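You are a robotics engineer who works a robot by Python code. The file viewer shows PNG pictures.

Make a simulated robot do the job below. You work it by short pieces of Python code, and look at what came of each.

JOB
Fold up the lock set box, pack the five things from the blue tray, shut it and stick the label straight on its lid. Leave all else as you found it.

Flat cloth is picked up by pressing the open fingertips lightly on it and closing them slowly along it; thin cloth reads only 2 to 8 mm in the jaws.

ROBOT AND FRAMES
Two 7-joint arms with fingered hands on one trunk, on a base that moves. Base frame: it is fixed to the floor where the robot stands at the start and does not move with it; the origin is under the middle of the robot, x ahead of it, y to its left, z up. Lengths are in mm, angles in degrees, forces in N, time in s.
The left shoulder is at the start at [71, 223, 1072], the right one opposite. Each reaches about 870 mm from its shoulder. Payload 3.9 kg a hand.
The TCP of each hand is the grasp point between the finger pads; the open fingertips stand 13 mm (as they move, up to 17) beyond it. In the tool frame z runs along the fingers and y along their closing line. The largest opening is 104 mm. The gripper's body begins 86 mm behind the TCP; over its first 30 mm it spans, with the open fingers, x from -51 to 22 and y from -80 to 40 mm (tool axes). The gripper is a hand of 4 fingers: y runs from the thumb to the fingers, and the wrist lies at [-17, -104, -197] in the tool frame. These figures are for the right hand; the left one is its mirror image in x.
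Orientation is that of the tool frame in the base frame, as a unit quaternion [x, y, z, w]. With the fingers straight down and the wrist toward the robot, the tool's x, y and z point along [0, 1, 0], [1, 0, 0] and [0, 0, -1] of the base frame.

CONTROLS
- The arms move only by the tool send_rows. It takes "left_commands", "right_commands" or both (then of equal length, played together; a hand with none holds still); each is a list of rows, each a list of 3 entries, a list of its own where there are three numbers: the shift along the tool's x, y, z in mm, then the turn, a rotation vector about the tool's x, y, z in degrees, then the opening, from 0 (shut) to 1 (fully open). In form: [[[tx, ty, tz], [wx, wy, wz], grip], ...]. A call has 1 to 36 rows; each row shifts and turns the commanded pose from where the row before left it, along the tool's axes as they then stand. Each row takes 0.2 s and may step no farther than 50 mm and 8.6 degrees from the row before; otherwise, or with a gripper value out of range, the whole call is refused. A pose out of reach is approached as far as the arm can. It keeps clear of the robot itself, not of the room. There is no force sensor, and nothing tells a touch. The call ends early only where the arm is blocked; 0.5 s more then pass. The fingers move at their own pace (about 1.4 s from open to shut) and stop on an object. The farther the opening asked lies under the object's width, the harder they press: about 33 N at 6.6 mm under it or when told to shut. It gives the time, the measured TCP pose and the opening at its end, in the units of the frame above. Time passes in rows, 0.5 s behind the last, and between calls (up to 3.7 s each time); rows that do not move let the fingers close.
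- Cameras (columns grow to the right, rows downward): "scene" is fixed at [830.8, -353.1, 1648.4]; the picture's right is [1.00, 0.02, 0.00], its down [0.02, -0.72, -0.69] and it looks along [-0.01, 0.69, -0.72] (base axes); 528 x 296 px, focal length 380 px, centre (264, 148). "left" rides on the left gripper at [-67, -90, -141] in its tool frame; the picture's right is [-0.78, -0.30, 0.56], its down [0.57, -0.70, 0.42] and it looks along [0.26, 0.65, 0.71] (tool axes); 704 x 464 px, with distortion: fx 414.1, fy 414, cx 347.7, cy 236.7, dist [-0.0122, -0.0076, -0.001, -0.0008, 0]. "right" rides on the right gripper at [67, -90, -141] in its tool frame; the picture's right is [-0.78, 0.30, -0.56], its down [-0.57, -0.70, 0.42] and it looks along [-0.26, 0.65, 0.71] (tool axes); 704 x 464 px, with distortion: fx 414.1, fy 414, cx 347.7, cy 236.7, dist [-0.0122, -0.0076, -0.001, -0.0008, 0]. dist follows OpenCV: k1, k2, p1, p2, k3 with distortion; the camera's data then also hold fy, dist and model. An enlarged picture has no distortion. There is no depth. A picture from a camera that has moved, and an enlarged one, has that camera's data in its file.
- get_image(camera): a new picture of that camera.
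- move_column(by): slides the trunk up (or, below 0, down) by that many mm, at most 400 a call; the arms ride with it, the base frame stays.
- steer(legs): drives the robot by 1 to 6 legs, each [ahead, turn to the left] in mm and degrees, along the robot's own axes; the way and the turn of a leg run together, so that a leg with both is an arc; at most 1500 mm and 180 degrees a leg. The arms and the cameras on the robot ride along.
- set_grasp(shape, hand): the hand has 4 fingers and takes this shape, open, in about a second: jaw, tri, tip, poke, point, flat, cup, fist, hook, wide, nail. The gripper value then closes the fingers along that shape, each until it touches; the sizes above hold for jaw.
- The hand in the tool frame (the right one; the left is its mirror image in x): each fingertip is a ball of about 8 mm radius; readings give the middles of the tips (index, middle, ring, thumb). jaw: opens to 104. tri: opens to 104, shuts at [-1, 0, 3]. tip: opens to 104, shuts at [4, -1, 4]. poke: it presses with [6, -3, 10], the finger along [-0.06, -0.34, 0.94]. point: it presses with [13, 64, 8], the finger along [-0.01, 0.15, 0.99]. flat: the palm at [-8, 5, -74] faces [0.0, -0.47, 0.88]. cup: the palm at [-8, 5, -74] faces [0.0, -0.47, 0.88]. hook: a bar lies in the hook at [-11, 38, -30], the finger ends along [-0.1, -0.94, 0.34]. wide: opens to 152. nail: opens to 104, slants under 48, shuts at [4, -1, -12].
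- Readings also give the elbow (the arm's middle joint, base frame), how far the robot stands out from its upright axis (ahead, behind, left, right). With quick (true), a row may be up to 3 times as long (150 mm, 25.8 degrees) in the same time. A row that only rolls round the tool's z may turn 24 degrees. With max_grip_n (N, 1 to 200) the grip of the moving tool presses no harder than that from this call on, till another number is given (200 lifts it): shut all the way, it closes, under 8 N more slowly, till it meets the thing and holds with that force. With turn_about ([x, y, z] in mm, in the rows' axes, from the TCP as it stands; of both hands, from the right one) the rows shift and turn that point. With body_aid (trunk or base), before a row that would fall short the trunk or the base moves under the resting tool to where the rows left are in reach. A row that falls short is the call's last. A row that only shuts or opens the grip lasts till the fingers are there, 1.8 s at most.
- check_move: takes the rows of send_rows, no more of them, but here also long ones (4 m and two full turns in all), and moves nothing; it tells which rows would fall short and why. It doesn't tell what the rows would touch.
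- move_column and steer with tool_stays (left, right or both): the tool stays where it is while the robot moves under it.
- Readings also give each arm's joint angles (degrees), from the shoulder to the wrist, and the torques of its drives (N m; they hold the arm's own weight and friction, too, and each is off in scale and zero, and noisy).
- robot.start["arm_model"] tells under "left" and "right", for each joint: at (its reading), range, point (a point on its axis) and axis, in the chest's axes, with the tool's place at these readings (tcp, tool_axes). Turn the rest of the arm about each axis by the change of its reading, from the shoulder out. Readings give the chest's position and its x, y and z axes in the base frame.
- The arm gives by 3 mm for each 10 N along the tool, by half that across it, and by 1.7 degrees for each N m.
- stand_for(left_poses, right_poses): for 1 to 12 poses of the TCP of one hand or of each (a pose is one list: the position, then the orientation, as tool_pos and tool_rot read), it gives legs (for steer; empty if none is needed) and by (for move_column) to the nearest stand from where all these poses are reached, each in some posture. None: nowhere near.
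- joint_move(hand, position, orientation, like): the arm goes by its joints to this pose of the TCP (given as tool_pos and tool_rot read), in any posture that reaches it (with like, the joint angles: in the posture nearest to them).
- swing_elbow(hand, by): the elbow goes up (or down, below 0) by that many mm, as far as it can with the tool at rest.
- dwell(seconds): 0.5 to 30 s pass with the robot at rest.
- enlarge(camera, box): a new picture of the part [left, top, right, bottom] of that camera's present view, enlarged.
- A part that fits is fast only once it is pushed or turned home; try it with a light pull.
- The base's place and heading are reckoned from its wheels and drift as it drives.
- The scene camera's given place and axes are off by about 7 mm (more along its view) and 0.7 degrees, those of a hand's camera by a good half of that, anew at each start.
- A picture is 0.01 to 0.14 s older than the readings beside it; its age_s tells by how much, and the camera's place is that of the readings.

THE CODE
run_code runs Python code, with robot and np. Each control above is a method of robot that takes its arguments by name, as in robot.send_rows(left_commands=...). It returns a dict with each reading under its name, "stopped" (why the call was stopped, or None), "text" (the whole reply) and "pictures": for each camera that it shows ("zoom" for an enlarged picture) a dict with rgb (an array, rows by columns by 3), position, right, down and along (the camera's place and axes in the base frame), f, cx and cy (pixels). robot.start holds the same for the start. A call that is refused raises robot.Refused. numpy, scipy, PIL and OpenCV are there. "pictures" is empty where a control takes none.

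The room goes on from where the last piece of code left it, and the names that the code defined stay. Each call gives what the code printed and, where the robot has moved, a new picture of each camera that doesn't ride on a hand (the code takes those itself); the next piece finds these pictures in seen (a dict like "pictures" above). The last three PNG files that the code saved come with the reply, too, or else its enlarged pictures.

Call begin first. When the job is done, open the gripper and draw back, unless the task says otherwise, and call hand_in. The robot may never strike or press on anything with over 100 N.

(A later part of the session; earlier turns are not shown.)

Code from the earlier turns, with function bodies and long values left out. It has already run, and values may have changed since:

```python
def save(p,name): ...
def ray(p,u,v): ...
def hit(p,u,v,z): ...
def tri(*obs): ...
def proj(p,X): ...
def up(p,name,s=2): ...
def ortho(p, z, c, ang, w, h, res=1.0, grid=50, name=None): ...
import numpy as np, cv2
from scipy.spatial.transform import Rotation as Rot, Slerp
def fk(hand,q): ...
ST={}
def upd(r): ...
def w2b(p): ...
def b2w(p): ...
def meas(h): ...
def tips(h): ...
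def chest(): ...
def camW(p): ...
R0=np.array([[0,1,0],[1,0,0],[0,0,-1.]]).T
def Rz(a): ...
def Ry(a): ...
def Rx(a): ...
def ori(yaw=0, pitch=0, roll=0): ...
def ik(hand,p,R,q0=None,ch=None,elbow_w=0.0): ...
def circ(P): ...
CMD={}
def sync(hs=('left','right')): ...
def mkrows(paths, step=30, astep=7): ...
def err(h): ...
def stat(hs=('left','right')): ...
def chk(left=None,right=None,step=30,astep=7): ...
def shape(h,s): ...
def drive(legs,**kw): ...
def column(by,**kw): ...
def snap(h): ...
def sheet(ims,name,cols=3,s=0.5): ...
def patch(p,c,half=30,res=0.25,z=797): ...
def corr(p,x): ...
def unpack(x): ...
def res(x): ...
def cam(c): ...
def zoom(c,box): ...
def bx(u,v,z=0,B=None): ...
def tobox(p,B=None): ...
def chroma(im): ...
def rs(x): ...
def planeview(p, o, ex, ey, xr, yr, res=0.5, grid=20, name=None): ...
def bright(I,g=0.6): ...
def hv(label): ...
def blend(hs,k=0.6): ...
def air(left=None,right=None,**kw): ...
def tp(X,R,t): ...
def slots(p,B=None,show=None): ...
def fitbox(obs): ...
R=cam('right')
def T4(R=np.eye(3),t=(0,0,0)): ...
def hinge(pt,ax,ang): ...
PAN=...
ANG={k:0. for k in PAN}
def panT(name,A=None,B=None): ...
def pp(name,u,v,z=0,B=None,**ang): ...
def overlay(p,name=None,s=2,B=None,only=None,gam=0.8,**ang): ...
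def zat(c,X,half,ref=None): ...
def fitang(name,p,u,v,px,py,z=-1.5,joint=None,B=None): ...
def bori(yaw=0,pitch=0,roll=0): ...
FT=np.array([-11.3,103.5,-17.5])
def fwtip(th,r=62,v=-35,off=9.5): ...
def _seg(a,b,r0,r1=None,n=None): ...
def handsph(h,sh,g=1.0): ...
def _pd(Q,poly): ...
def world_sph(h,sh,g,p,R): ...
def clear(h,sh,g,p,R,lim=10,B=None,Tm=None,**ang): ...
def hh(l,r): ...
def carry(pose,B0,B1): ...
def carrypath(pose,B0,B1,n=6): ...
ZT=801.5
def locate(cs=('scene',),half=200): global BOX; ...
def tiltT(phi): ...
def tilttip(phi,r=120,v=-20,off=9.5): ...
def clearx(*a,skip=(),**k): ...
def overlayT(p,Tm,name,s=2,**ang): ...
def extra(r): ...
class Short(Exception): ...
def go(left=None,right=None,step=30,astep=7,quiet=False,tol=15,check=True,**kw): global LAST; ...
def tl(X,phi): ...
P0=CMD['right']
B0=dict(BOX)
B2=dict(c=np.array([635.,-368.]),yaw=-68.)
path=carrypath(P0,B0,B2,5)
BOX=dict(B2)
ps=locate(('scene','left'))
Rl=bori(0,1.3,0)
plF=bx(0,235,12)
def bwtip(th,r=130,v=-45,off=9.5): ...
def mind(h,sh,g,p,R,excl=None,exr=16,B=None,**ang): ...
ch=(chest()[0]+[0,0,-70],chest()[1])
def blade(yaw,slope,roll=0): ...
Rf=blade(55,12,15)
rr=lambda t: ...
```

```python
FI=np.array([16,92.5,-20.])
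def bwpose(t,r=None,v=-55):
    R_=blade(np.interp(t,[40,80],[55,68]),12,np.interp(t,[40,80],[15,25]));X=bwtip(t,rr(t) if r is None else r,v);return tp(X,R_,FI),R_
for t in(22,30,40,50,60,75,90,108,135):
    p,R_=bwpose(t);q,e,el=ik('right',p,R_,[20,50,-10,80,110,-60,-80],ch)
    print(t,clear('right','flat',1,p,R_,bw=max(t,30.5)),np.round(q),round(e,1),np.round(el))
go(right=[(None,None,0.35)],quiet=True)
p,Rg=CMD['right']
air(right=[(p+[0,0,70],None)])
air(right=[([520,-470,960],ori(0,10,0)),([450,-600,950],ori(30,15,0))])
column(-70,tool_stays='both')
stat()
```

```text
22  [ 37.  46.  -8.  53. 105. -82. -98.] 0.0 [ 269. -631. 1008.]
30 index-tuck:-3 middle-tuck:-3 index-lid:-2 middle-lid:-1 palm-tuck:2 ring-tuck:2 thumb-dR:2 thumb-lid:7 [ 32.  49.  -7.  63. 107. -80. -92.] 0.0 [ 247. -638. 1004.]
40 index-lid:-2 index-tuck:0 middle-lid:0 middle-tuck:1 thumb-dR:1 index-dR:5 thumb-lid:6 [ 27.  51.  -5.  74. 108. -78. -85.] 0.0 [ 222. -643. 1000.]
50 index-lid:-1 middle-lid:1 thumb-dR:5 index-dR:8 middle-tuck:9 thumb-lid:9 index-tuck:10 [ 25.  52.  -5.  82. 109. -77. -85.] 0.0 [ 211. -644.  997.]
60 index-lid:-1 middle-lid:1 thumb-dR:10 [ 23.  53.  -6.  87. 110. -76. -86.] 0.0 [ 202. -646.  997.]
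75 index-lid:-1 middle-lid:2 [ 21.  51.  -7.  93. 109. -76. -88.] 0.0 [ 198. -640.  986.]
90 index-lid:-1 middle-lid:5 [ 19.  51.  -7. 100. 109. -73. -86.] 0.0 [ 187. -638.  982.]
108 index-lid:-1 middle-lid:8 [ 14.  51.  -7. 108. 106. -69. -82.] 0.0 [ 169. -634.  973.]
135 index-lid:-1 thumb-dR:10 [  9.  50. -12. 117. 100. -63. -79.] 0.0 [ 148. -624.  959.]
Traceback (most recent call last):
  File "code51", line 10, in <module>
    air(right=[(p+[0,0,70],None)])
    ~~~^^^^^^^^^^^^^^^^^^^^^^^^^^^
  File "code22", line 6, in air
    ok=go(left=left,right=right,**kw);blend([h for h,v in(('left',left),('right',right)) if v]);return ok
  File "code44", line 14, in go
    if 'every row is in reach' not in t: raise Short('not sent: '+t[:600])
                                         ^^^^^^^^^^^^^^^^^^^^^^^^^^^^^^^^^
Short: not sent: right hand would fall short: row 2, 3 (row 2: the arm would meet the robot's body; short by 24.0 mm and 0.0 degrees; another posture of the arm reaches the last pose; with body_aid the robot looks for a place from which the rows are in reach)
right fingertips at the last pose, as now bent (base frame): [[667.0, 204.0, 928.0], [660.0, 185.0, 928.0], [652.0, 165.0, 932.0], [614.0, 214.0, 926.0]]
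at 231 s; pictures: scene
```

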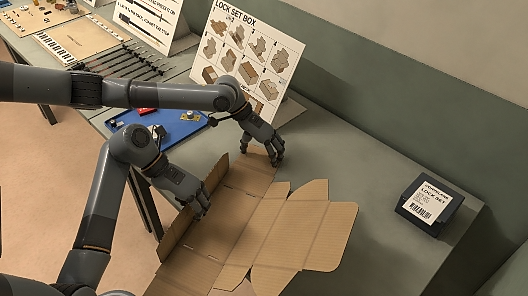

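```python
p,Rg=CMD['right']
path=[(p+[0,0,25],bori(3,12,0),0.45),(p+[0,0,55],bori(10,15,0)),(p+[0,-20,75],bori(30,12,0)),([520,-490,950],ori(0,10,0)),([450,-600,940],ori(30,15,0))]
print([clear('right','jaw',0.45,w[0],w[1]) for w in path]);print(chk(right=path)[:300])
air(right=path)
column(-70,tool_stays='both')
stat()
```

```text
['', '', '', '', '']
every row is in reach
right fingertips at the last pose, as now bent (base frame): [[741.0, -62.0, 941.0], [761.0, -67.0, 941.0], [781.0, -73.0, 945.0], [738.0, -115.0, 928.0]]
R [ 447.4 -599.6  940.6] err [-2.6  0.4  0.6] [ 0.2 -0.2  0.1] gap 44.5 q [-12  20  28 133  72 -93 -42] elb [  79 -489  944]
chest [ 149.1 -164.2 1144.2] None
L [ 853.9 -285.2  814.6] err [0. 0. 0.] [0. 0. 0.] gap 88.3 q [ 50  29 -37  69  64 -60 -22] elb [ 549   31 1003]
R [ 446.7 -598.3  938.9] err [0. 0. 0.] [0. 0. 0.] gap 44.5 q [ -6  25  33 137  78 -98 -32] elb [  99 -521  886]
at 237 s; pictures: scene
```

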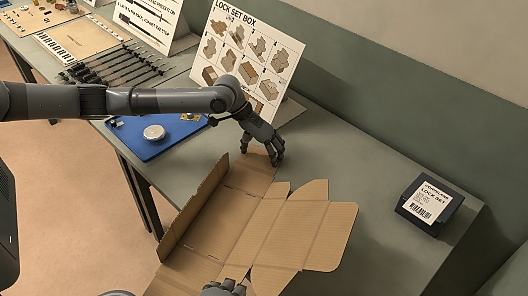

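```python
def swing(h,by):
    r=upd(robot.swing_elbow(hand=h,by=by));print('elbow',b2w(ST[h+'_elbow']),r['stopped'],extra(r))
def pathclear(h,sh,g,path,n=5,lim=12,**ang):
    cur=CMD[h];out=[]
    for w in path:
        p1=cur[0] if w[0] is None else np.array(w[0],float);R1=cur[1] if w[1] is None else w[1];rv=Rot.from_matrix(cur[1].T@R1).as_rotvec();best=None
        for t in np.linspace(0,1,n+1)[1:]:
            p=cur[0]+(p1-cur[0])*t;R=cur[1]@Rot.from_rotvec(rv*t).as_matrix();s=clear(h,sh,g,p,R,lim=lim,**ang)
            if s:
                d=int(s.split()[0].split(':')[1])
                if best is None or d<best[0]: best=(d,' '.join(s.split()[:3]))
        out.append(best[1] if best else 'ok');cur=(p1,R1)
    return out
shape('right','flat');swing('right',70)
p,Rf=bwpose(22);d=Rf@np.array([0,.81,.59])
path=[(p-d*190+[0,0,10],Rf),(p-d*110,Rf),(p,Rf)]
print(path[0][0],pathclear('right','flat',1,path),chk(right=path)[:300])
```

```text
elbow [  19.1 -583.9  960.7] None []
[ 547.8 -856.1  868. ] ['ok', 'ok', 'ok'] right hand would fall short: row 10 (row 10: the arm is stretched; short by 23.0 mm and 3.0 degrees; another posture of the arm reaches the last pose; with body_aid the robot looks for a place from which the rows are in reach)
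right fingertips at the last pose, as now bent (base frame): [[912.0, 55.
at 239 s; pictures: scene
```

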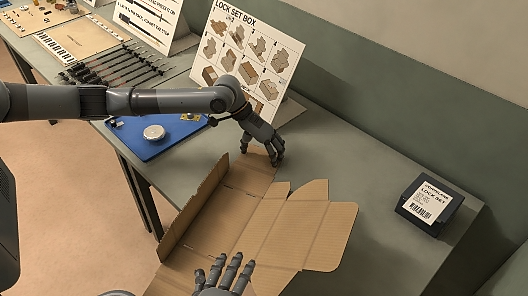

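```python
_clear0=clear
def clear(h,sh,g,p,R,lim=10,**k):
    s=_clear0(h,sh,g,p,R,lim=lim,**k);S=np.vstack(list(world_sph(h,sh,g,np.array(p,float),R).values()))
    d=(S[:,1]-S[:,3]).min()+966
    return (f'any-WALL:{round(d)} ' if d<lim+30 else '')+s
def bp(X,R_): return (tp(X,R_,FI),R_)
path=[bp(bx(215,-215,110),blade(35,12,10)),bp(bx(235,-200,55),blade(35,12,15)),bp(bx(240,-120,55),blade(45,12,15)),bwpose(22)]
print([w[0] for w in path],pathclear('right','flat',1,path,lim=20),chk(right=path)[:300])
```

```text
[array([ 462. , -712.5,  862.8]), array([ 486.8, -730.3,  810.4]), array([ 576.4, -713. ,  810.4]), array([ 654.6, -703.6,  818.1])] ['ok', 'middle-dR:20', 'ok', 'ok'] every row is in reach
right fingertips at the last pose, as now bent (base frame): [[912.0, 55.0, 872.0], [934.0, 73.0, 879.0], [963.0, 70.0, 887.0], [897.0, 3.0, 870.0]]
at 239 s; pictures: scene
```

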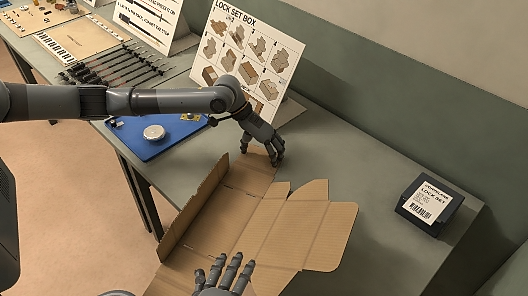

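```python
air(right=path[:3]);air(right=path[3:])
go(right=[bwpose(t) for t in(27,32,36)],step=12)
Rl=bori(0,1.3,0);plI=bx(-12,-5,12.5)
pathL=[(plF+[0,0,130],Rl,0.1),(plI+[0,0,130],Rl),(plI+[0,0,15],Rl)]
print(pathclear('left','jaw',0.1,pathL,bw=36),[clearx('left','jaw',0.1,plI,Rl,lim=20,skip=('base','table'),bw=t,lid=8) for t in(90,100,108)])
air(left=pathL[:2]);air(left=pathL[2:])
go(left=[(plI-[0,0,10],Rl)],step=6);print(ST['left_fingertips'],tobox(tips('left')))
overlay(zat('scene',bx(100,0,60),300),'a.png',2,bw=36)
```

```text
R [ 577.1 -714.2  810.1] err [ 0.7 -1.2 -0.3] [0.1 0.4 0. ] gap 96.3 q [ 13  42  14  81  94 -80 -85] elb [ 174 -609  940]
R [ 653.7 -701.2  819. ] err [-0.9  2.5  0.9] [-0.1  0.2  0.1] gap 96.3 q [ 36  40   4  55  93 -88 -96] elb [ 279 -613  989]
R [ 645.6 -679.1  857.4] err [ 0.5 -0.6  0.9] [ 0.1 -0.1 -0. ] gap 96.3 q [ 29  41   7  71  94 -87 -86] elb [ 248 -615  971]
['ok', 'ok', 'thumb-fw:6'] [['thumb-fw:5'], ['thumb-fw:5'], ['palm-lid:1', 'ring-lid:1', 'index-lid:2', 'middle-lid:2']]
L [ 625.7 -357.2  946.6] err [ 1.5  2.6 -0.8] [-0.  -0.3  0. ] gap 10.9 q [ 44  32 -42 120  47 -82  22] elb [535  59 983]
L [ 624.3 -358.3  832.2] err [ 0.1  1.4 -0.2] [-0.1 -0.2 -0.1] gap 10.9 q [ 35  31 -51 114  37 -68  18] elb [499  74 943]
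L [ 622.3 -360.6  816.4] err [-1.9 -0.8  9. ] [-0.2  0.1 -0.1] gap 11.6 q [ 34  30 -52 112  36 -66  18] elb [493  73 941]
[[-8.0, 12.6, 3.6], [11.5, 13.2, 3.6], [30.9, 12.8, 0.0], [0.9, -15.5, 3.4]] [[  0.8 -15.1   8.2]
 [  1.4   4.4   8.2]
 [  0.9  23.8  11.8]
 [-27.3  -6.2   7.7]]
at 250 s; pictures: scene, a.png
```

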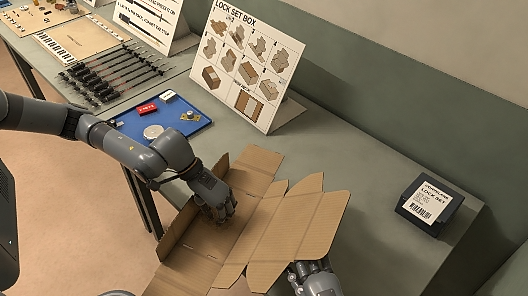

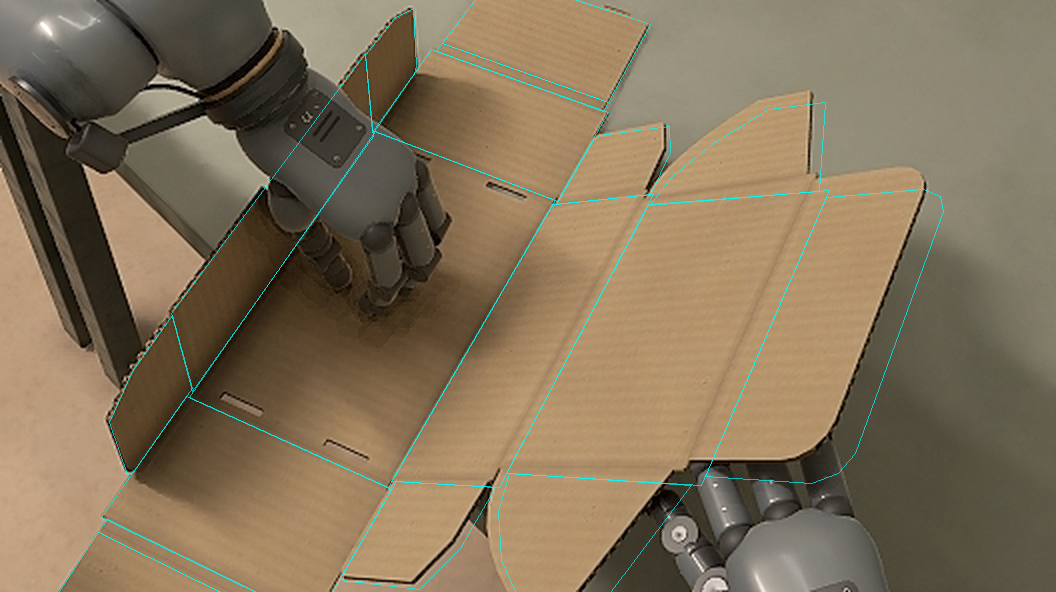

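```python
go(right=[bwpose(t) for t in range(40,76,5)],step=15)
overlay(zat('scene',bx(80,0,100),300),'a.png',1.5,bw=75)
go(right=[bwpose(t) for t in(80,85,90,95,98)],step=15);stat(['left'])
overlay(zat('scene',bx(80,0,100),300),'b.png',2,bw=98)
```

```text
R [ 628.7 -575.1  885.2] err [-1.2  0.1  2.4] [-0.2 -0.1  0. ] gap 0.0 q [ 20  38   5  94  96 -87 -86] elb [ 216 -600  942]
R [ 614.7 -528.4  889.8] err [-0.8 -1.4 -0.8] [-0.1 -0.4 -0. ] gap 0.0 q [ 15  37   3 104  95 -84 -82] elb [ 198 -587  927]
L [ 621.2 -361.6  816.3] err [-3.  -1.8  8.9] [-0.1  0.  -0.1] gap 9.3 q [ 34  30 -52 112  36 -66  18] elb [494  73 940]
at 255 s; pictures: scene, a.png, b.png
```

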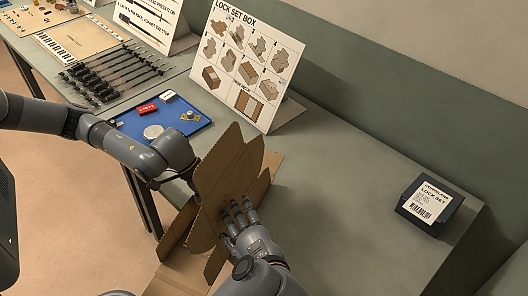

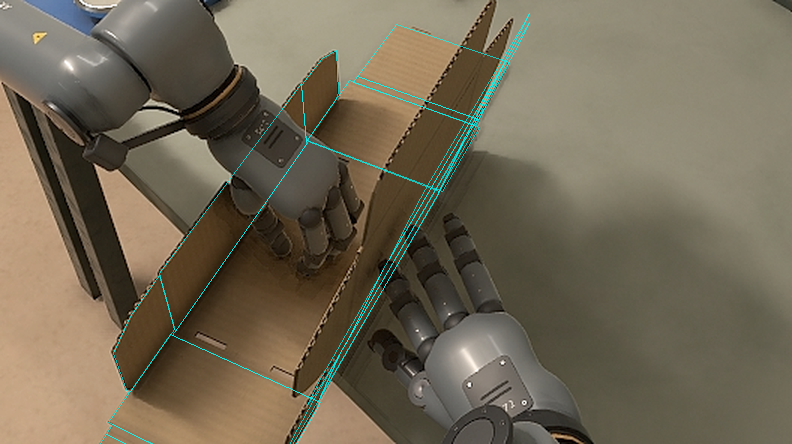

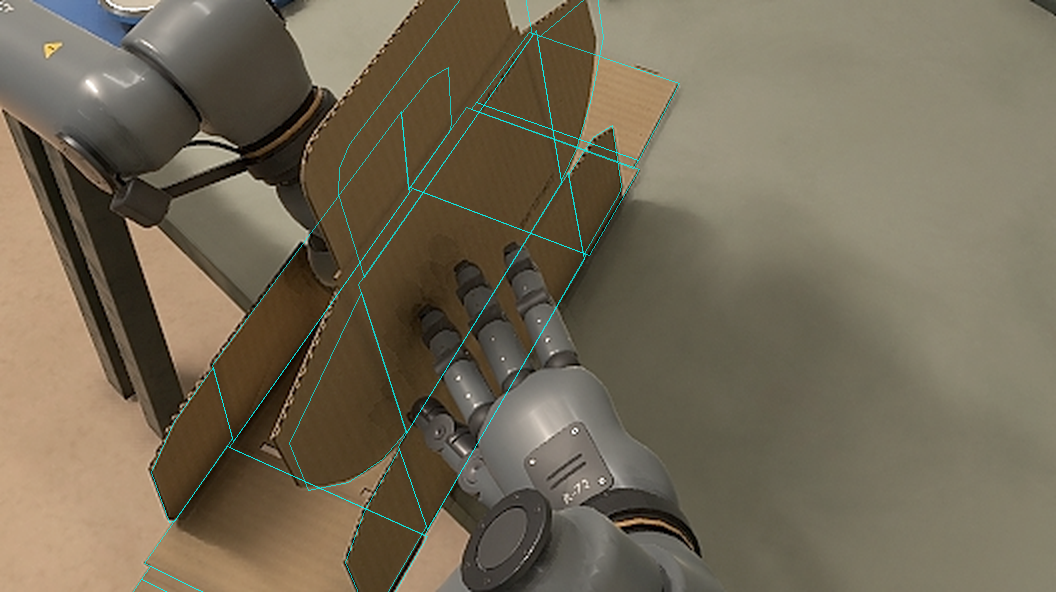

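```python
go(right=[bwpose(t,130) for t in(90,80,70,60,50)],step=15)
Z=zat('scene',bx(80,0,100),300);overlay(Z,'a.png',2,bw=60,lid=2)
plF=bx(0,232,12)
pathL=[(plI+[0,0,140],Rl),(plF+[0,0,140],Rl,0.85),(plF+[0,0,15],Rl)]
print(pathclear('left','jaw',0.85,pathL[1:],bw=65))
air(left=pathL[:2]);air(left=pathL[2:])
go(left=[(plF-[0,0,11],Rl)],step=6);print(ST['left_fingertips'],tobox(tips('left')))
overlay(cam('left'),'b.png',1.5,bw=60,lid=2)
```

```text
R [ 627.4 -619.2  848.6] err [-1.4 -1.1 -0.3] [-0.5 -0.2  0.1] gap 0.0 q [ 20  38   6  87  94 -84 -84] elb [ 214 -603  943]
['thumb-fw:-6', 'ok']
L [ 848.6 -291.1  953.1] err [-1.6 -3.8 -3.8] [-0.2  0.4 -0.2] gap 85.9 q [ 58  33 -32  78  67 -74 -13] elb [ 571   38 1048]
L [ 849.9 -290.5  830.4] err [-0.3 -3.1 -1.5] [ 0.   0.4 -0.1] gap 88.3 q [ 50  29 -36  71  63 -63 -20] elb [ 548   33 1002]
L [ 851.  -287.2  814.4] err [0.8 0.1 8.5] [ 0.1 -0.3  0.4] gap 88.7 q [ 49  28 -36  70  62 -61 -21] elb [548  32 999]
[[-11.9, 52.1, 4.1], [10.9, 51.9, 4.1], [34.0, 52.3, 1.3], [0.5, -52.8, 2.9]] [[ 52.4 221.2   6.5]
 [ 52.1 244.    6.7]
 [ 52.3 267.1   9.6]
 [-52.6 233.    5.4]]
at 263 s; pictures: scene, a.png, b.png
```

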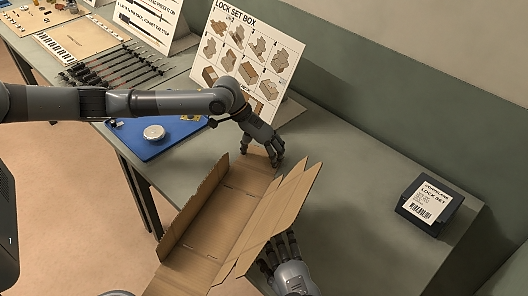

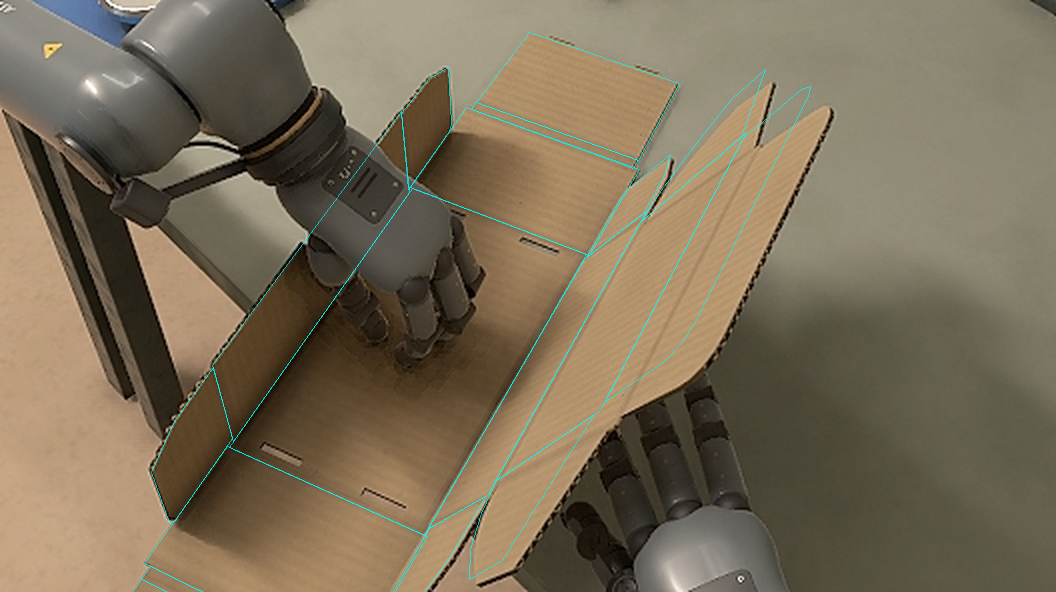

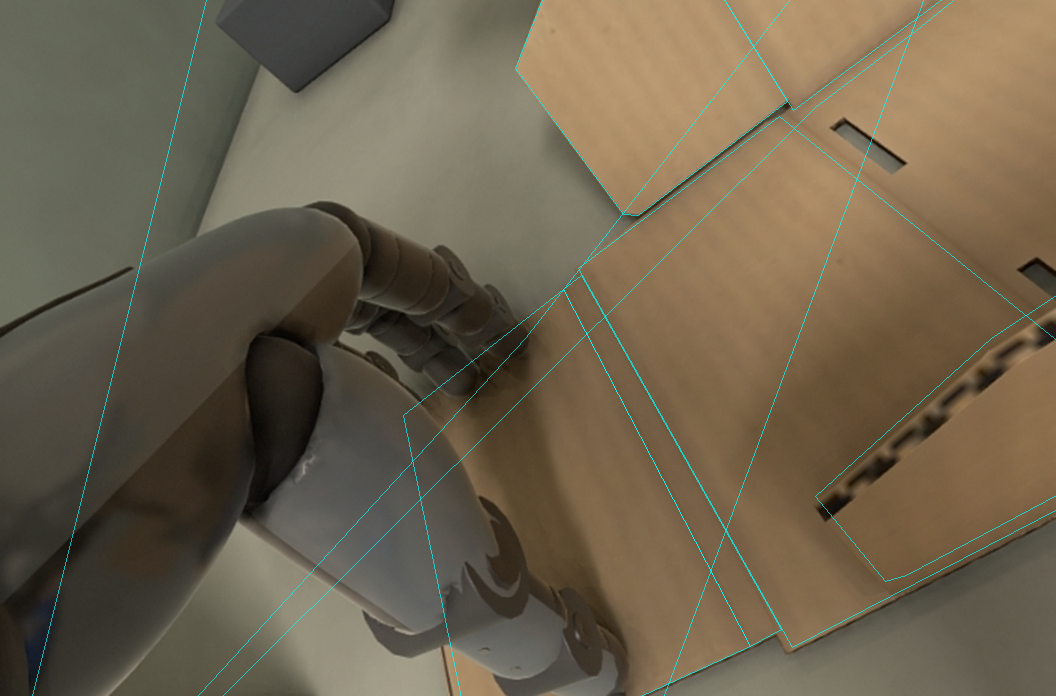

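```python
ANG['bw']=59;ANG['lid']=0
print([clearx('left','jaw',0.85,plF,Rl,lim=25,skip=('iL','table','tL'),bw=t,lid=8) for t in(110,125,138)])
vp=lambda t:np.interp(t,[55,100],[-55,-20])
print([clear('right','flat',1,*bwpose(t,130,vp(t)),bw=t,lid=0) for t in(70,100,120,138)])
go(right=[bwpose(t,130,vp(t)) for t in range(55,111,5)],step=15);stat(['left'])
overlay(zat('scene',bx(30,50,100),300),'a.png',2,bw=108,lid=6)
```

```text
[[], [], []]
['index-lid:0 middle-lid:3', 'index-lid:0 middle-lid:8', 'index-lid:0', 'index-lid:0 thumb-lid:9']
R [ 637.6 -490.6  885.8] err [-1.1 -1.  -0.2] [ 0.  -0.2 -0. ] gap 0.0 q [ 18  34  -2 105  91 -81 -80] elb [ 214 -579  924]
L [ 850.9 -286.8  814.4] err [0.6 0.5 8.5] [-0.  -0.4  0.3] gap 90.1 q [ 49  28 -36  70  62 -61 -21] elb [547  31 999]
at 266 s; pictures: scene, a.png
```

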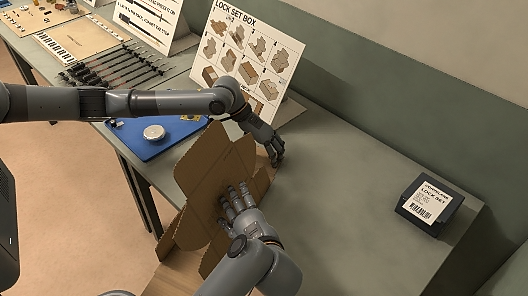

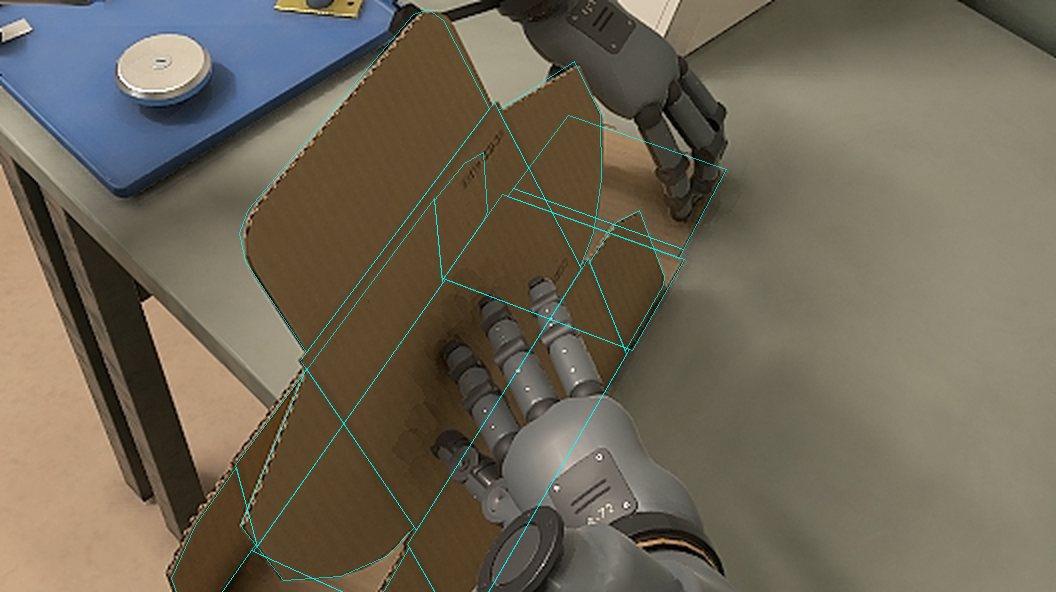

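```python
go(right=[bwpose(t,128,-20) for t in(115,120,125,130,134,138)],step=15);stat(['left'])
overlay(zat('scene',bx(0,50,80),300),'a.png',1.5,bw=135,lid=8)
go(right=[bwpose(t,128,-20) for t in range(130,69,-10)],step=15)
Z=zat('scene',bx(60,0,150),330);overlay(Z,'b.png',2,bw=88,lid=0)
```

```text
R [ 620.5 -440.9  852.8] err [ 0.6 -1.1 -0.5] [ 0.2 -0.2 -0.2] gap 96.1 q [ 12  31  -6 112  86 -76 -78] elb [ 187 -561  905]
L [ 850.9 -286.8  814.2] err [0.6 0.5 8.3] [ 0.2 -0.4  0.2] gap 88.1 q [ 49  28 -36  70  62 -61 -21] elb [546  29 999]
R [ 662.9 -572.7  874.8] err [ 0.3 -0.6 -1. ] [-0.1 -0.2  0. ] gap 0.1 q [ 26  36   1  87  94 -84 -86] elb [ 244 -595  946]
at 272 s; pictures: scene, a.png, b.png
```

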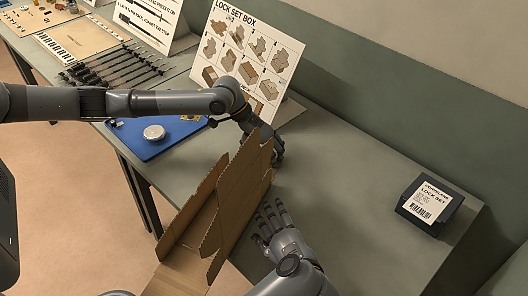

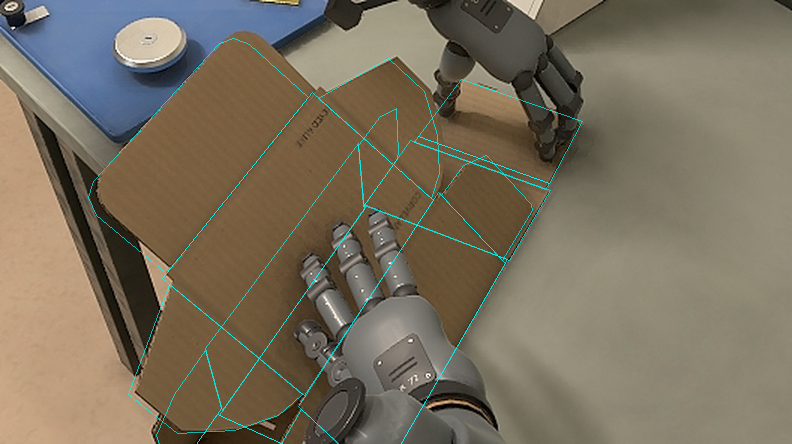

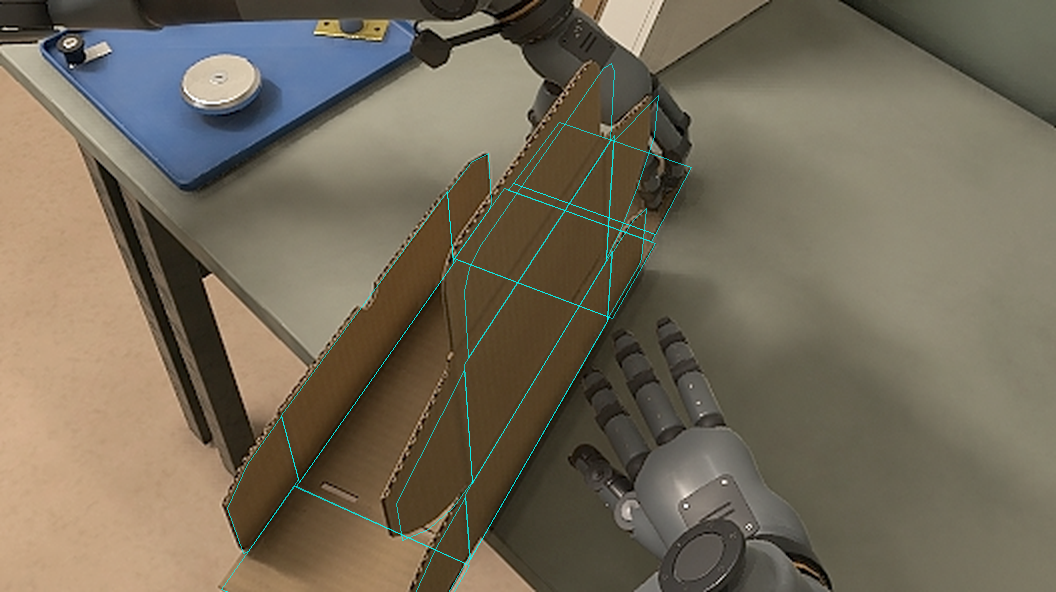

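```python
ANG['bw']=89.5;ANG['lid']=1
Rl=bori(0,1.3,0);plI=bx(-8,45,12.5)
pathL=[(plF+[0,0,40],Rl,0.1),(bx(-20,225,150),Rl),(plI+[0,0,135],Rl),(plI+[0,0,15],Rl)]
print(pathclear('left','jaw',0.1,pathL))
PT=np.array([13.2,64,0.])
Rp=bori(90,28,0)
pathR=[bp(bx(130,-150,130),blade(55,12,15)),bp(bx(110,-230,130),blade(35,12,5))]
print(pathclear('right','flat',1,pathR),chk(right=pathR)[:200])
air(left=pathL[:3],right=pathR);air(left=pathL[3:])
go(left=[(plI-[0,0,8],Rl)],step=6)
shape('right','point')
air(right=[(tp(bx(0,-230,110),Rp,PT),Rp)])
R=cam('right');overlay(R,'a.png',1.5)
```

```text
['index-iL:-1 middle-iL:-1 thumb-iL:1', 'ok', 'ok', 'thumb-fw:10']
['ok', 'ok'] every row is in reach
right fingertips at the last pose, as now bent (base frame): [[714.0, -52.0, 939.0], [744.0, -44.0, 941.0], [770.0, -58.0, 944.0], [684.0, -93.0, 942.0]]
L [ 672.5 -344.8  952.5] err [0.1 1.1 0.1] [ 0.3 -0.   0.5] gap 10.1 q [ 46  33 -38 114  52 -81  16] elb [540  62 995]
R [ 403.8 -615.7  882.2] err [-3.4 -0.7  1.6] [-0.3 -0.1  0.1] gap 0.1 q [-27  33  36 131  98 -79 -57] elb [ -10 -523  927]
L [ 675.  -346.3  833.5] err [ 2.5 -0.5  1.1] [-0.  -0.3 -0.1] gap 10.1 q [ 36  32 -46 108  43 -67  11] elb [507  76 950]
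L [ 672.1 -345.5  815.6] err [-0.4  0.4  6.2] [-0.1 -0.2  0. ] gap 11.0 q [ 35  31 -47 107  42 -65  10] elb [502  76 947]
Traceback (most recent call last):
  File "code60", line 13, in <module>
    air(right=[(tp(bx(0,-230,110),Rp,PT),Rp)])
    ~~~^^^^^^^^^^^^^^^^^^^^^^^^^^^^^^^^^^^^^^^
  File "code22", line 6, in air
    ok=go(left=left,right=right,**kw);blend([h for h,v in(('left',left),('right',right)) if v]);return ok
  File "code44", line 14, in go
    if 'every row is in reach' not in t: raise Short('not sent: '+t[:600])
                                         ^^^^^^^^^^^^^^^^^^^^^^^^^^^^^^^^^
Short: not sent: right hand would fall short: row 3, 4, 5 (row 3: joint 1, 4 at its end (1 is at the shoulder); short by 9.0 mm and 1.0 degrees; another posture of the arm reaches the last pose; with body_aid the robot looks for a place from which the rows are in reach)
right fingertips at the last pose, as now bent (base frame): [[616.0, -8.0, 914.0], [604.0, -98.0, 927.0], [619.0, -110.0, 930.0], [593.0, -42.0, 923.0]]
at 280 s; pictures: scene
```

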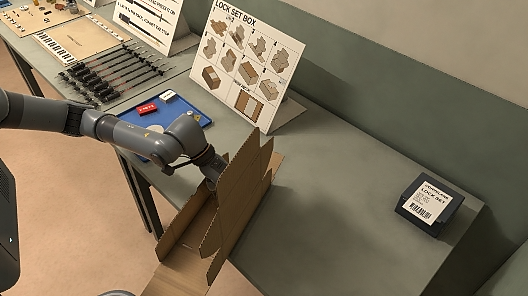

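```python
def eartip(e,t,d=47,z=48,off=9.5):
    s=1 if e[2]=='L' else -1
    u=-66.5-z if e[1]=='f' else 66+z
    return pp(e,u,s*(106+d),-1.5-off,**{e:t})
for dz in(0,60,120,180):
    ch=(chest()[0]+[0,0,dz],chest()[1]);print('chest',ch[0][2])
    for e in('efR','ebR'):
        for t in(-10,135):
            Rp=bori(90,22,0);p=tp(eartip(e,t),Rp,PT);q,er,el=ik('right',p,Rp,[-20,30,0,120,70,-50,-50],ch);print('  ',e,t,np.round(q),round(er,1),np.round(el),clear('right','point',1,p,Rp,**{e:max(t,0)}) if dz==0 else '')
    R_=blade(BOX['yaw']+90,10,0);p=tp(bx(0,-265,-15),R_,FT);q,er,el=ik('right',p,R_,[-20,30,0,120,70,-50,-50],ch);print('   blade',np.round(q),round(er,1),np.round(el))
    R_=bori(90,25,0);p=bx(0,-170,140);q,er,el=ik('right',p,R_,[-20,30,0,120,70,-50,-50],ch);print('   jaw',np.round(q),round(er,1),np.round(el))
```

```text
chest 1140.6999999999998
   efR -10 [-44. -23. -13. 144.  31. -75. -63.] 61.4 [  50. -225.  923.] index-efR:6
   efR 135 [-30. -11. -13. 144.  26. -73. -43.] 0.1 [  62. -298.  879.] index-efR:0
   ebR -10 [-29.  29.   9. 139.  64. -57. -33.] 0.0 [  -8. -490.  911.] index-ebR:7
   ebR 135 [-22.  35. -12. 140.  41. -48. -12.] 0.0 [  18. -522.  912.] palm-dR:-8 ring-dR:-7 index-ebR:0 middle-dR:4 ring-bw:8 ring-ebR:8
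   blade [-60.   7.  15. 138.  87. -60. -81.] 0.0 [ -92. -322.  977.]
   jaw [   2.  -23.   10.  144.   27. -106.  -41.] 66.9 [ 219. -305.  874.]
chest 1200.6999999999998
   efR -10 [-34.  65. -36. 136. -36. -14.  62.] 0.0 [ -33. -597. 1087.] 
   efR 135 [-22.  48. -31. 134.  15. -28.  11.] 0.0 [   8. -565. 1007.] 
   ebR -10 [-30.  28.   5. 131.  64. -51. -41.] 0.0 [ -10. -481.  969.] 
   ebR 135 [-21.  45. -20. 132.  37. -32.  -7.] 0.0 [  15. -558.  997.] 
   blade [-56.  11.  11. 127.  90. -55. -89.] 0.0 [ -89. -348. 1024.]
   jaw [-16. -23.   3. 144.  31. -92. -50.] 44.3 [ 145. -278.  935.]
chest 1260.6999999999998
   efR -10 [-41.  42. -33. 133.  10. -16.  -1.] 0.0 [ -66. -503. 1088.] 
   efR 135 [-23.  40. -32. 125.  20. -23.  -1.] 0.0 [   7. -531. 1043.] 
   ebR -10 [-29.  30.  -1. 122.  68. -43. -48.] 0.0 [  -9. -492. 1033.] 
   ebR 135 [-20.  43. -25. 123.  37. -25. -12.] 0.0 [  22. -549. 1047.] 
   blade [-50.  13.   8. 114.  95. -51. -97.] 0.0 [ -76. -372. 1066.]
   jaw [-30. -23.  -2. 144.  34. -81. -58.] 10.2 [  93. -254. 1012.]
chest 1320.6999999999998
   efR -10 [-36.  40. -36. 120.   6.  -8.   2.] 0.0 [ -48. -501. 1128.] 
   efR 135 [-23.  34. -32. 115.  29. -19. -15.] 0.0 [  15. -504. 1084.] 
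   ebR -10 [-26.  31.  -5. 112.  74. -37. -57.] 0.0 [   4. -498. 1088.] 
   ebR 135 [-19.  34. -24. 113.  47. -24. -29.] 0.0 [  31. -517. 1083.] 
   blade [ -43.   13.    8.  100.   99.  -51. -106.] 0.0 [ -49. -385. 1100.]
   jaw [-31.  49. -24. 136.  26. -21.  -1.] 0.0 [ -26. -555. 1147.]
at 280 s; pictures: none, as the robot has not moved
```

```python
def movebox(h,B2,v=15,r=55,pitch=5,clearz=60,grip=30):
    global BOX
    Rg=bori(0,pitch,0);pg=tp(pp('fw',-66.5-r,v,-1.5),Rg,[0,0,3]);pre=pg+[0,0,clearz]
    air(**{h:[(pre,Rg,0.35)]},quiet=True);air(**{h:[(pg,Rg)]},quiet=True)
    go(**{h:[(None,None,0)]},max_grip_n=grip,quiet=True)
    P0=(CMD[h][0]+[0,0,1],CMD[h][1])
    go(**{h:carrypath(P0,BOX,B2,max(2,int(abs(B2['yaw']-BOX['yaw'])/5)))},step=12,astep=3)
    go(**{h:[(None,None,0.35)]},quiet=True)
    air(**{h:[(CMD[h][0]+[0,0,clearz],None)]},quiet=True)
    BOX=dict(B2)
air(left=[(plI+[0,0,110],Rl)],right=[(CMD['right'][0]+[10,-50,40],None)],quiet=True)
column(60,tool_stays='both')
movebox('left',dict(c=np.array([665.,-385.]),yaw=-35.),v=20)
air(left=[(bx(-45,90,190),bori(-25,-5,0))],quiet=True)
ps=locate(('scene','left'));overlay(ps['left'],'a.png',1.5);overlay(zat('scene',bx(30,0,120),330),'b.png',2)
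```

```text
chest [ 150.2 -164.9 1199.2] None
L [ 621.8 -330.8  861.6] err [ 0.1 -0.5 -1.7] [-0.3  0.1 -0.1] gap 0.0 q [ 19  21 -51 116  -1 -78  46] elb [418  67 943]
n 6 [ 670.5 -381.9] -29.1 res [0.4, 0.4, 1.9, 1.5, 1.5, 2.0]
at 293 s; pictures: scene, a.png, b.png
```

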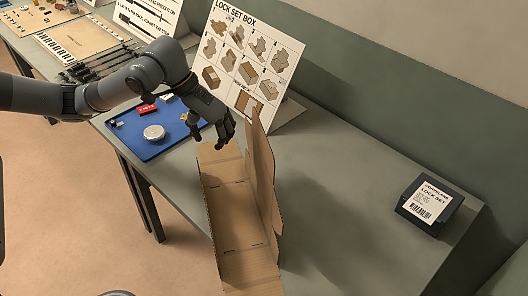

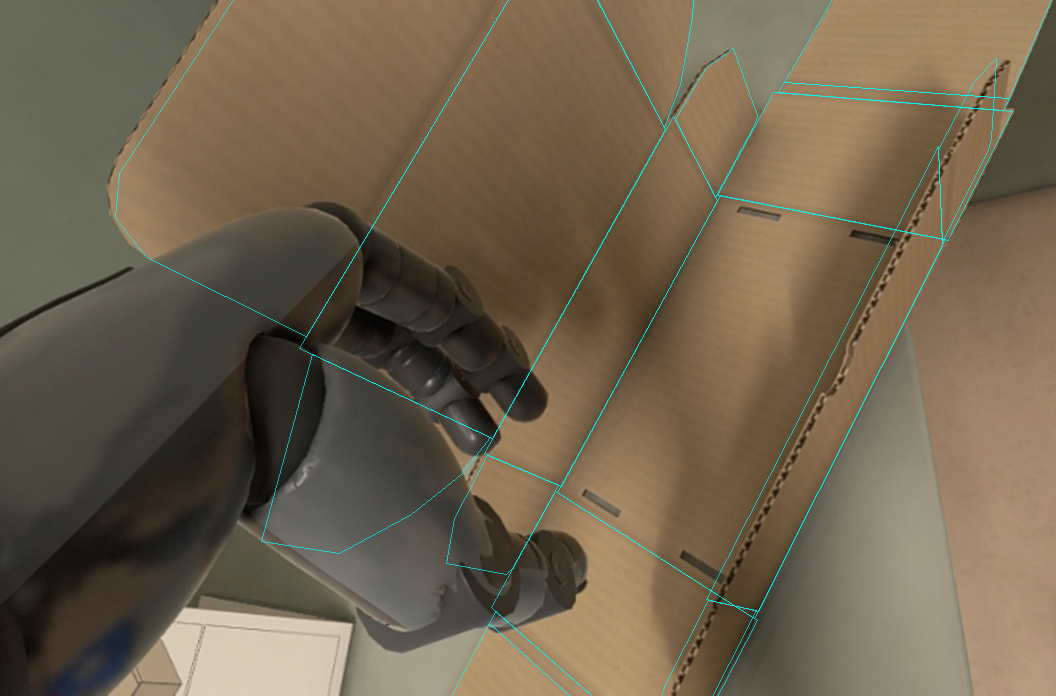

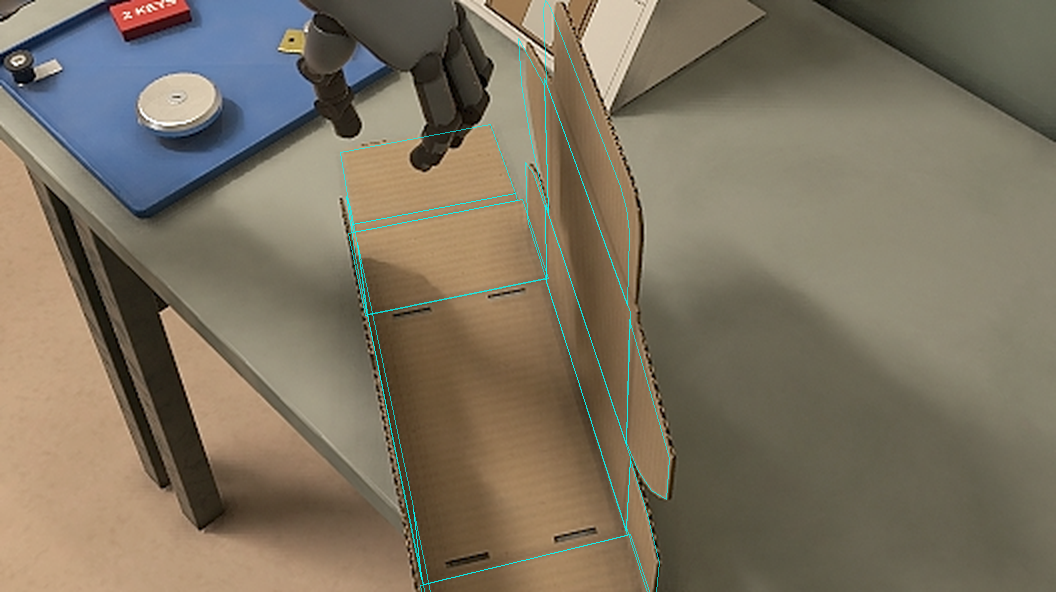

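```python
ANG.update(fw=87.5,bw=88.5,lid=0.5)
Rl=bori(0,1.3,0);plI=bx(-8,50,12.5)
air(left=[(plI+[0,0,120],Rl,0.1),(plI+[0,0,15],Rl)],quiet=True);go(left=[(plI-[0,0,8],Rl)],step=6)
def earpath(e,ts,pit=22,yaws=(0,0),d=47,z=50):
    s=1 if e[2]=='L' else -1;T=PT*[-s,1,1];out=[]
    for t in ts:
        R_=bori(-s*90+np.interp(t,[0,135],yaws),pit,0);out.append((tp(eartip(e,t,d,z),R_,T),R_))
    return out
for e,yaws in(('efR',(-5,10)),('ebR',(-5,-12))):
    for t in(-15,0,30,60,90,115,138):
        w=earpath(e,[t],22,yaws)[0];print(e,t,clear('right','point',1,*w,**{e:max(t,0)}),hh(('jaw',.1,plI,Rl),('point',1,*w)))
    print(chk(right=earpath(e,[-15,45,90,138],22,yaws))[:100])
```

```text
L [ 688.  -333.8  816.2] err [0.1 0.6 6.8] [-0.4 -0.1  0.2] gap 9.1 q [ 25  19 -49  98   3 -71  48] elb [444  41 956]
efR -15  137
efR 0 index-efR:-2 142
efR 30 index-efR:0 146
efR 60 index-efR:0 143
efR 90 index-efR:0 134
efR 115 index-efR:0 121
efR 138 index-efR:0 104
every row is in reach
right fingertips at the last pose, as now bent (base frame): [[735.0, 138.0, 8
ebR -15 index-ebR:10 182
ebR 0 index-ebR:-2 182
ebR 30 index-ebR:0 175
ebR 60 index-ebR:0 159
ebR 90 index-ebR:0 137
ebR 115 index-ebR:0 palm-dR:5 ring-dR:7 116
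ebR 138 palm-dR:-6 ring-dR:-3 index-ebR:0 99
every row is in reach
right fingertips at the last pose, as now bent (base frame): [[791.0, 155.0, 8
at 297 s; pictures: scene
```

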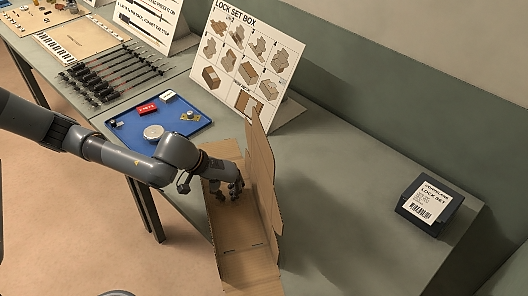

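```python
e='efR';yaws=(-5,10)
P=earpath(e,[-18]+list(range(0,139,10))+[138],22,yaws)
app=[(P[0][0]+bx(0,-40,90)-bx(0,0,0),P[0][1]),P[0]]
print(pathclear('right','point',1,app),chk(right=app)[:200])
air(right=app)
go(right=P[1:],step=10)
print(tobox(tips('right')[0]),tobox(eartip(e,138,47,50)))
Z=zat('scene',bx(0,-100,40),150);overlay(Z,'a.png',1.5,efR=138)
go(right=earpath(e,range(130,59,-10),22,yaws),step=10)
Z=zat('scene',bx(0,-100,40),150);overlay(Z,'b.png',2,efR=90)
```

```text
['ok', 'ok'] every row is in reach
right fingertips at the last pose, as now bent (base frame): [[696.0, 52.0, 853.0], [737.0, -27.0, 878.0], [757.0, -27.0, 882.0], [699.0, 12.0, 864.0]]
R [ 495.9 -522.1  828.6] err [0.3 0.5 0.3] [-0.  -0.1 -0.1] gap 0.1 q [ -8  35   5 112  91 -78 -66] elb [  83 -555  966]
R [ 599.7 -501.   835.2] err [ 0.2 -5.8  4.1] [ 0.5 -0.6 -0.6] gap 95.9 q [ 18  32  -6  88  92 -86 -73] elb [ 219 -575  980]
[-26.2 -83.6  53.8] [-30.2 -77.4  50.1]
R [ 561.  -544.3  831.6] err [1.8 0.7 0.7] [-0.1 -0.3 -0. ] gap 95.9 q [  9  36   0  95  93 -84 -72] elb [ 166 -579  974]
at 306 s; pictures: scene, a.png, b.png
```

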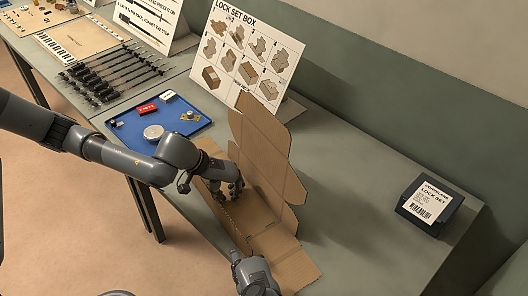

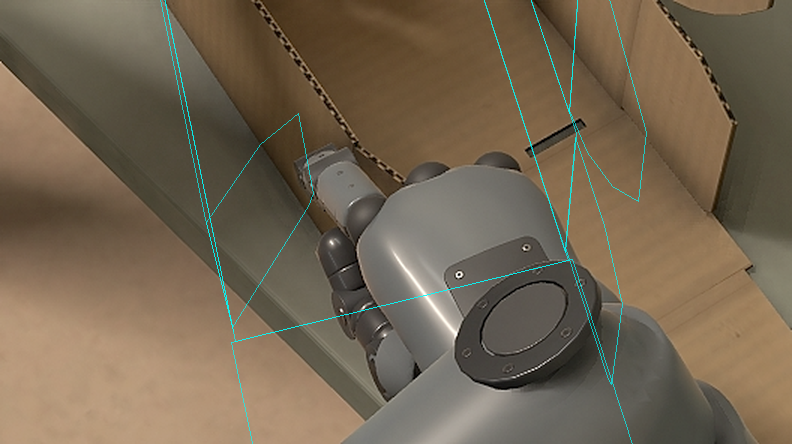

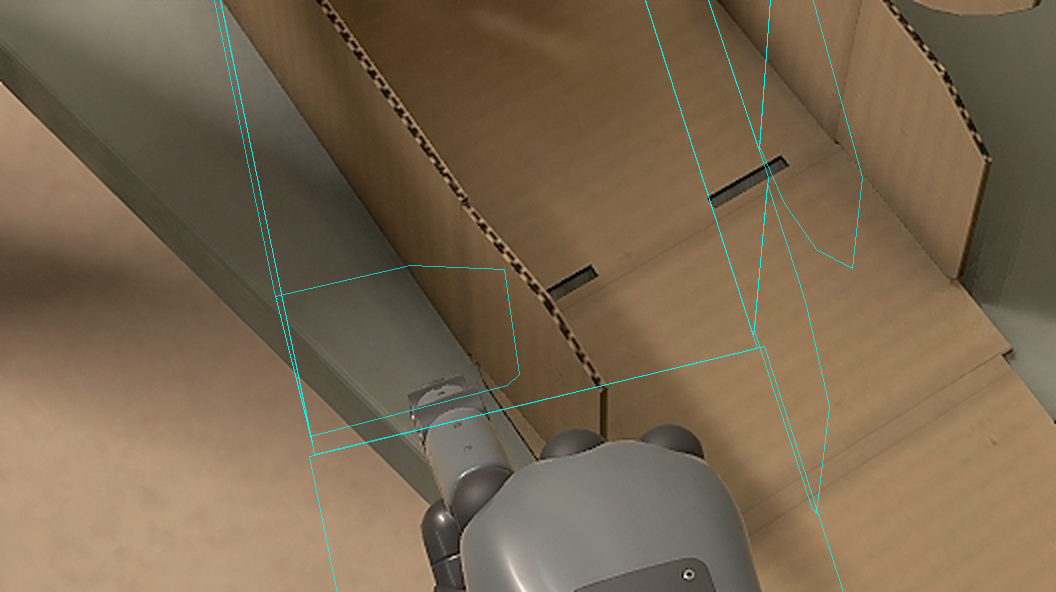

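```python
air(right=[(CMD['right'][0]+[-50,-20,10],None),(CMD['right'][0]+[-70,-30,120],None)])
stat(['left']);print(ST['left_fingertips'])
Z=zat('scene',bx(0,0,80),300)
for yw in(-12,-8,-4):
    c0=bx(-8,50)[:2];B=dict(c=c0-Rz(yw)[:2,:2]@[-8,50],yaw=yw);o=slots(Z,B);print(yw,o)
    if len(o)>=2: BOX=fitbox(o)
print(BOX);overlay(Z,'a.png',2);overlay(cam('right'),'b.png',1.5)
```

```text
R [ 486.2 -574.9  951.1] err [-3.   0.1  0.2] [-0.1 -0.1  0. ] gap 95.9 q [  0  45  16 113 105 -92 -60] elb [ 108 -609 1003]
L [ 688.2 -335.2  817. ] err [ 0.4 -0.8  7.6] [-0.4 -0.1  0.2] gap 10.2 q [ 25  19 -49  98   4 -71  48] elb [445  41 956]
[[-7.5, 13.0, 3.4], [10.9, 12.5, 4.5], [30.6, 12.7, 0.0], [-0.1, -13.6, 3.8]]
-12 [((35, -102.2), array([ 713.1, -467.7]))]
-8 [((35, -102.2), array([ 713.1, -467.7]))]
-4 [((35, -102.2), array([ 713.1, -467.7]))]
{'c': array([ 670.5, -381.9]), 'yaw': np.float64(-29.13145901867602)}
at 307 s; pictures: scene, a.png, b.png
```

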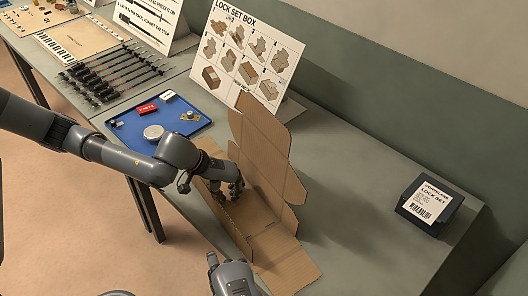

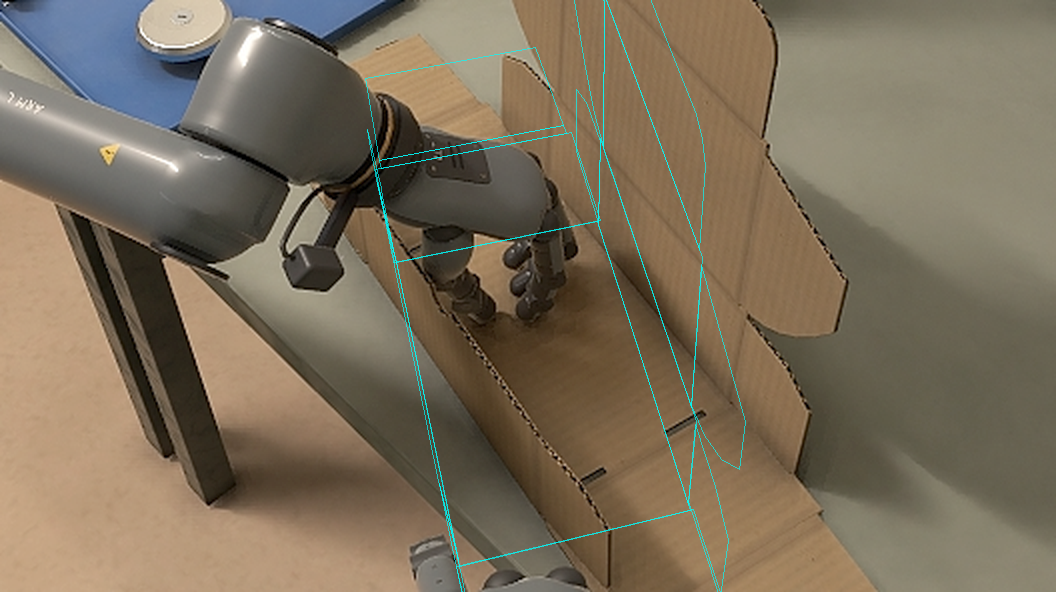

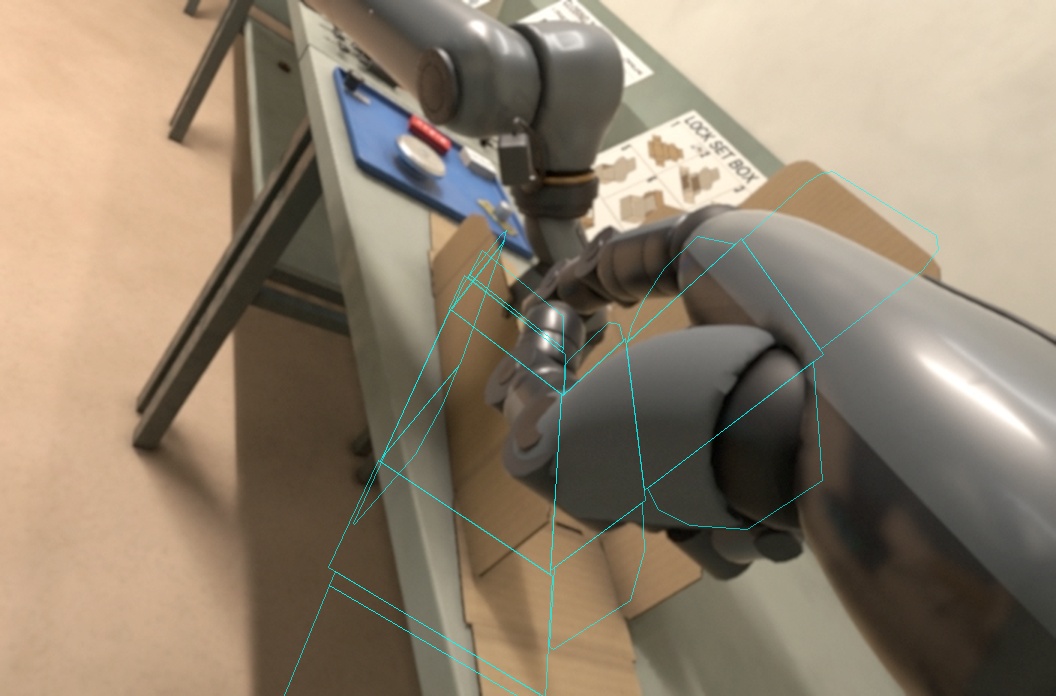

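```python
BOX=dict(c=np.array([692.,-375.]),yaw=-12.)
air(left=[(CMD['left'][0]+[0,0,120],None),(bx(-40,80,180),bori(-50,0,0),0.9)],quiet=True)
ps=locate(('scene','left'));ps=locate(('scene','left'));overlay(ps['left'],'a.png',1.5);overlay(ps['scene'],'b.png',2)
```

```text
n 3 [ 697.1 -361.6] -10.7 res [0.3, 0.5, 0.2]
n 3 [ 697.2 -361.6] -10.7 res [0.3, 0.5, 0.2]
at 310 s; pictures: scene, a.png, b.png
```

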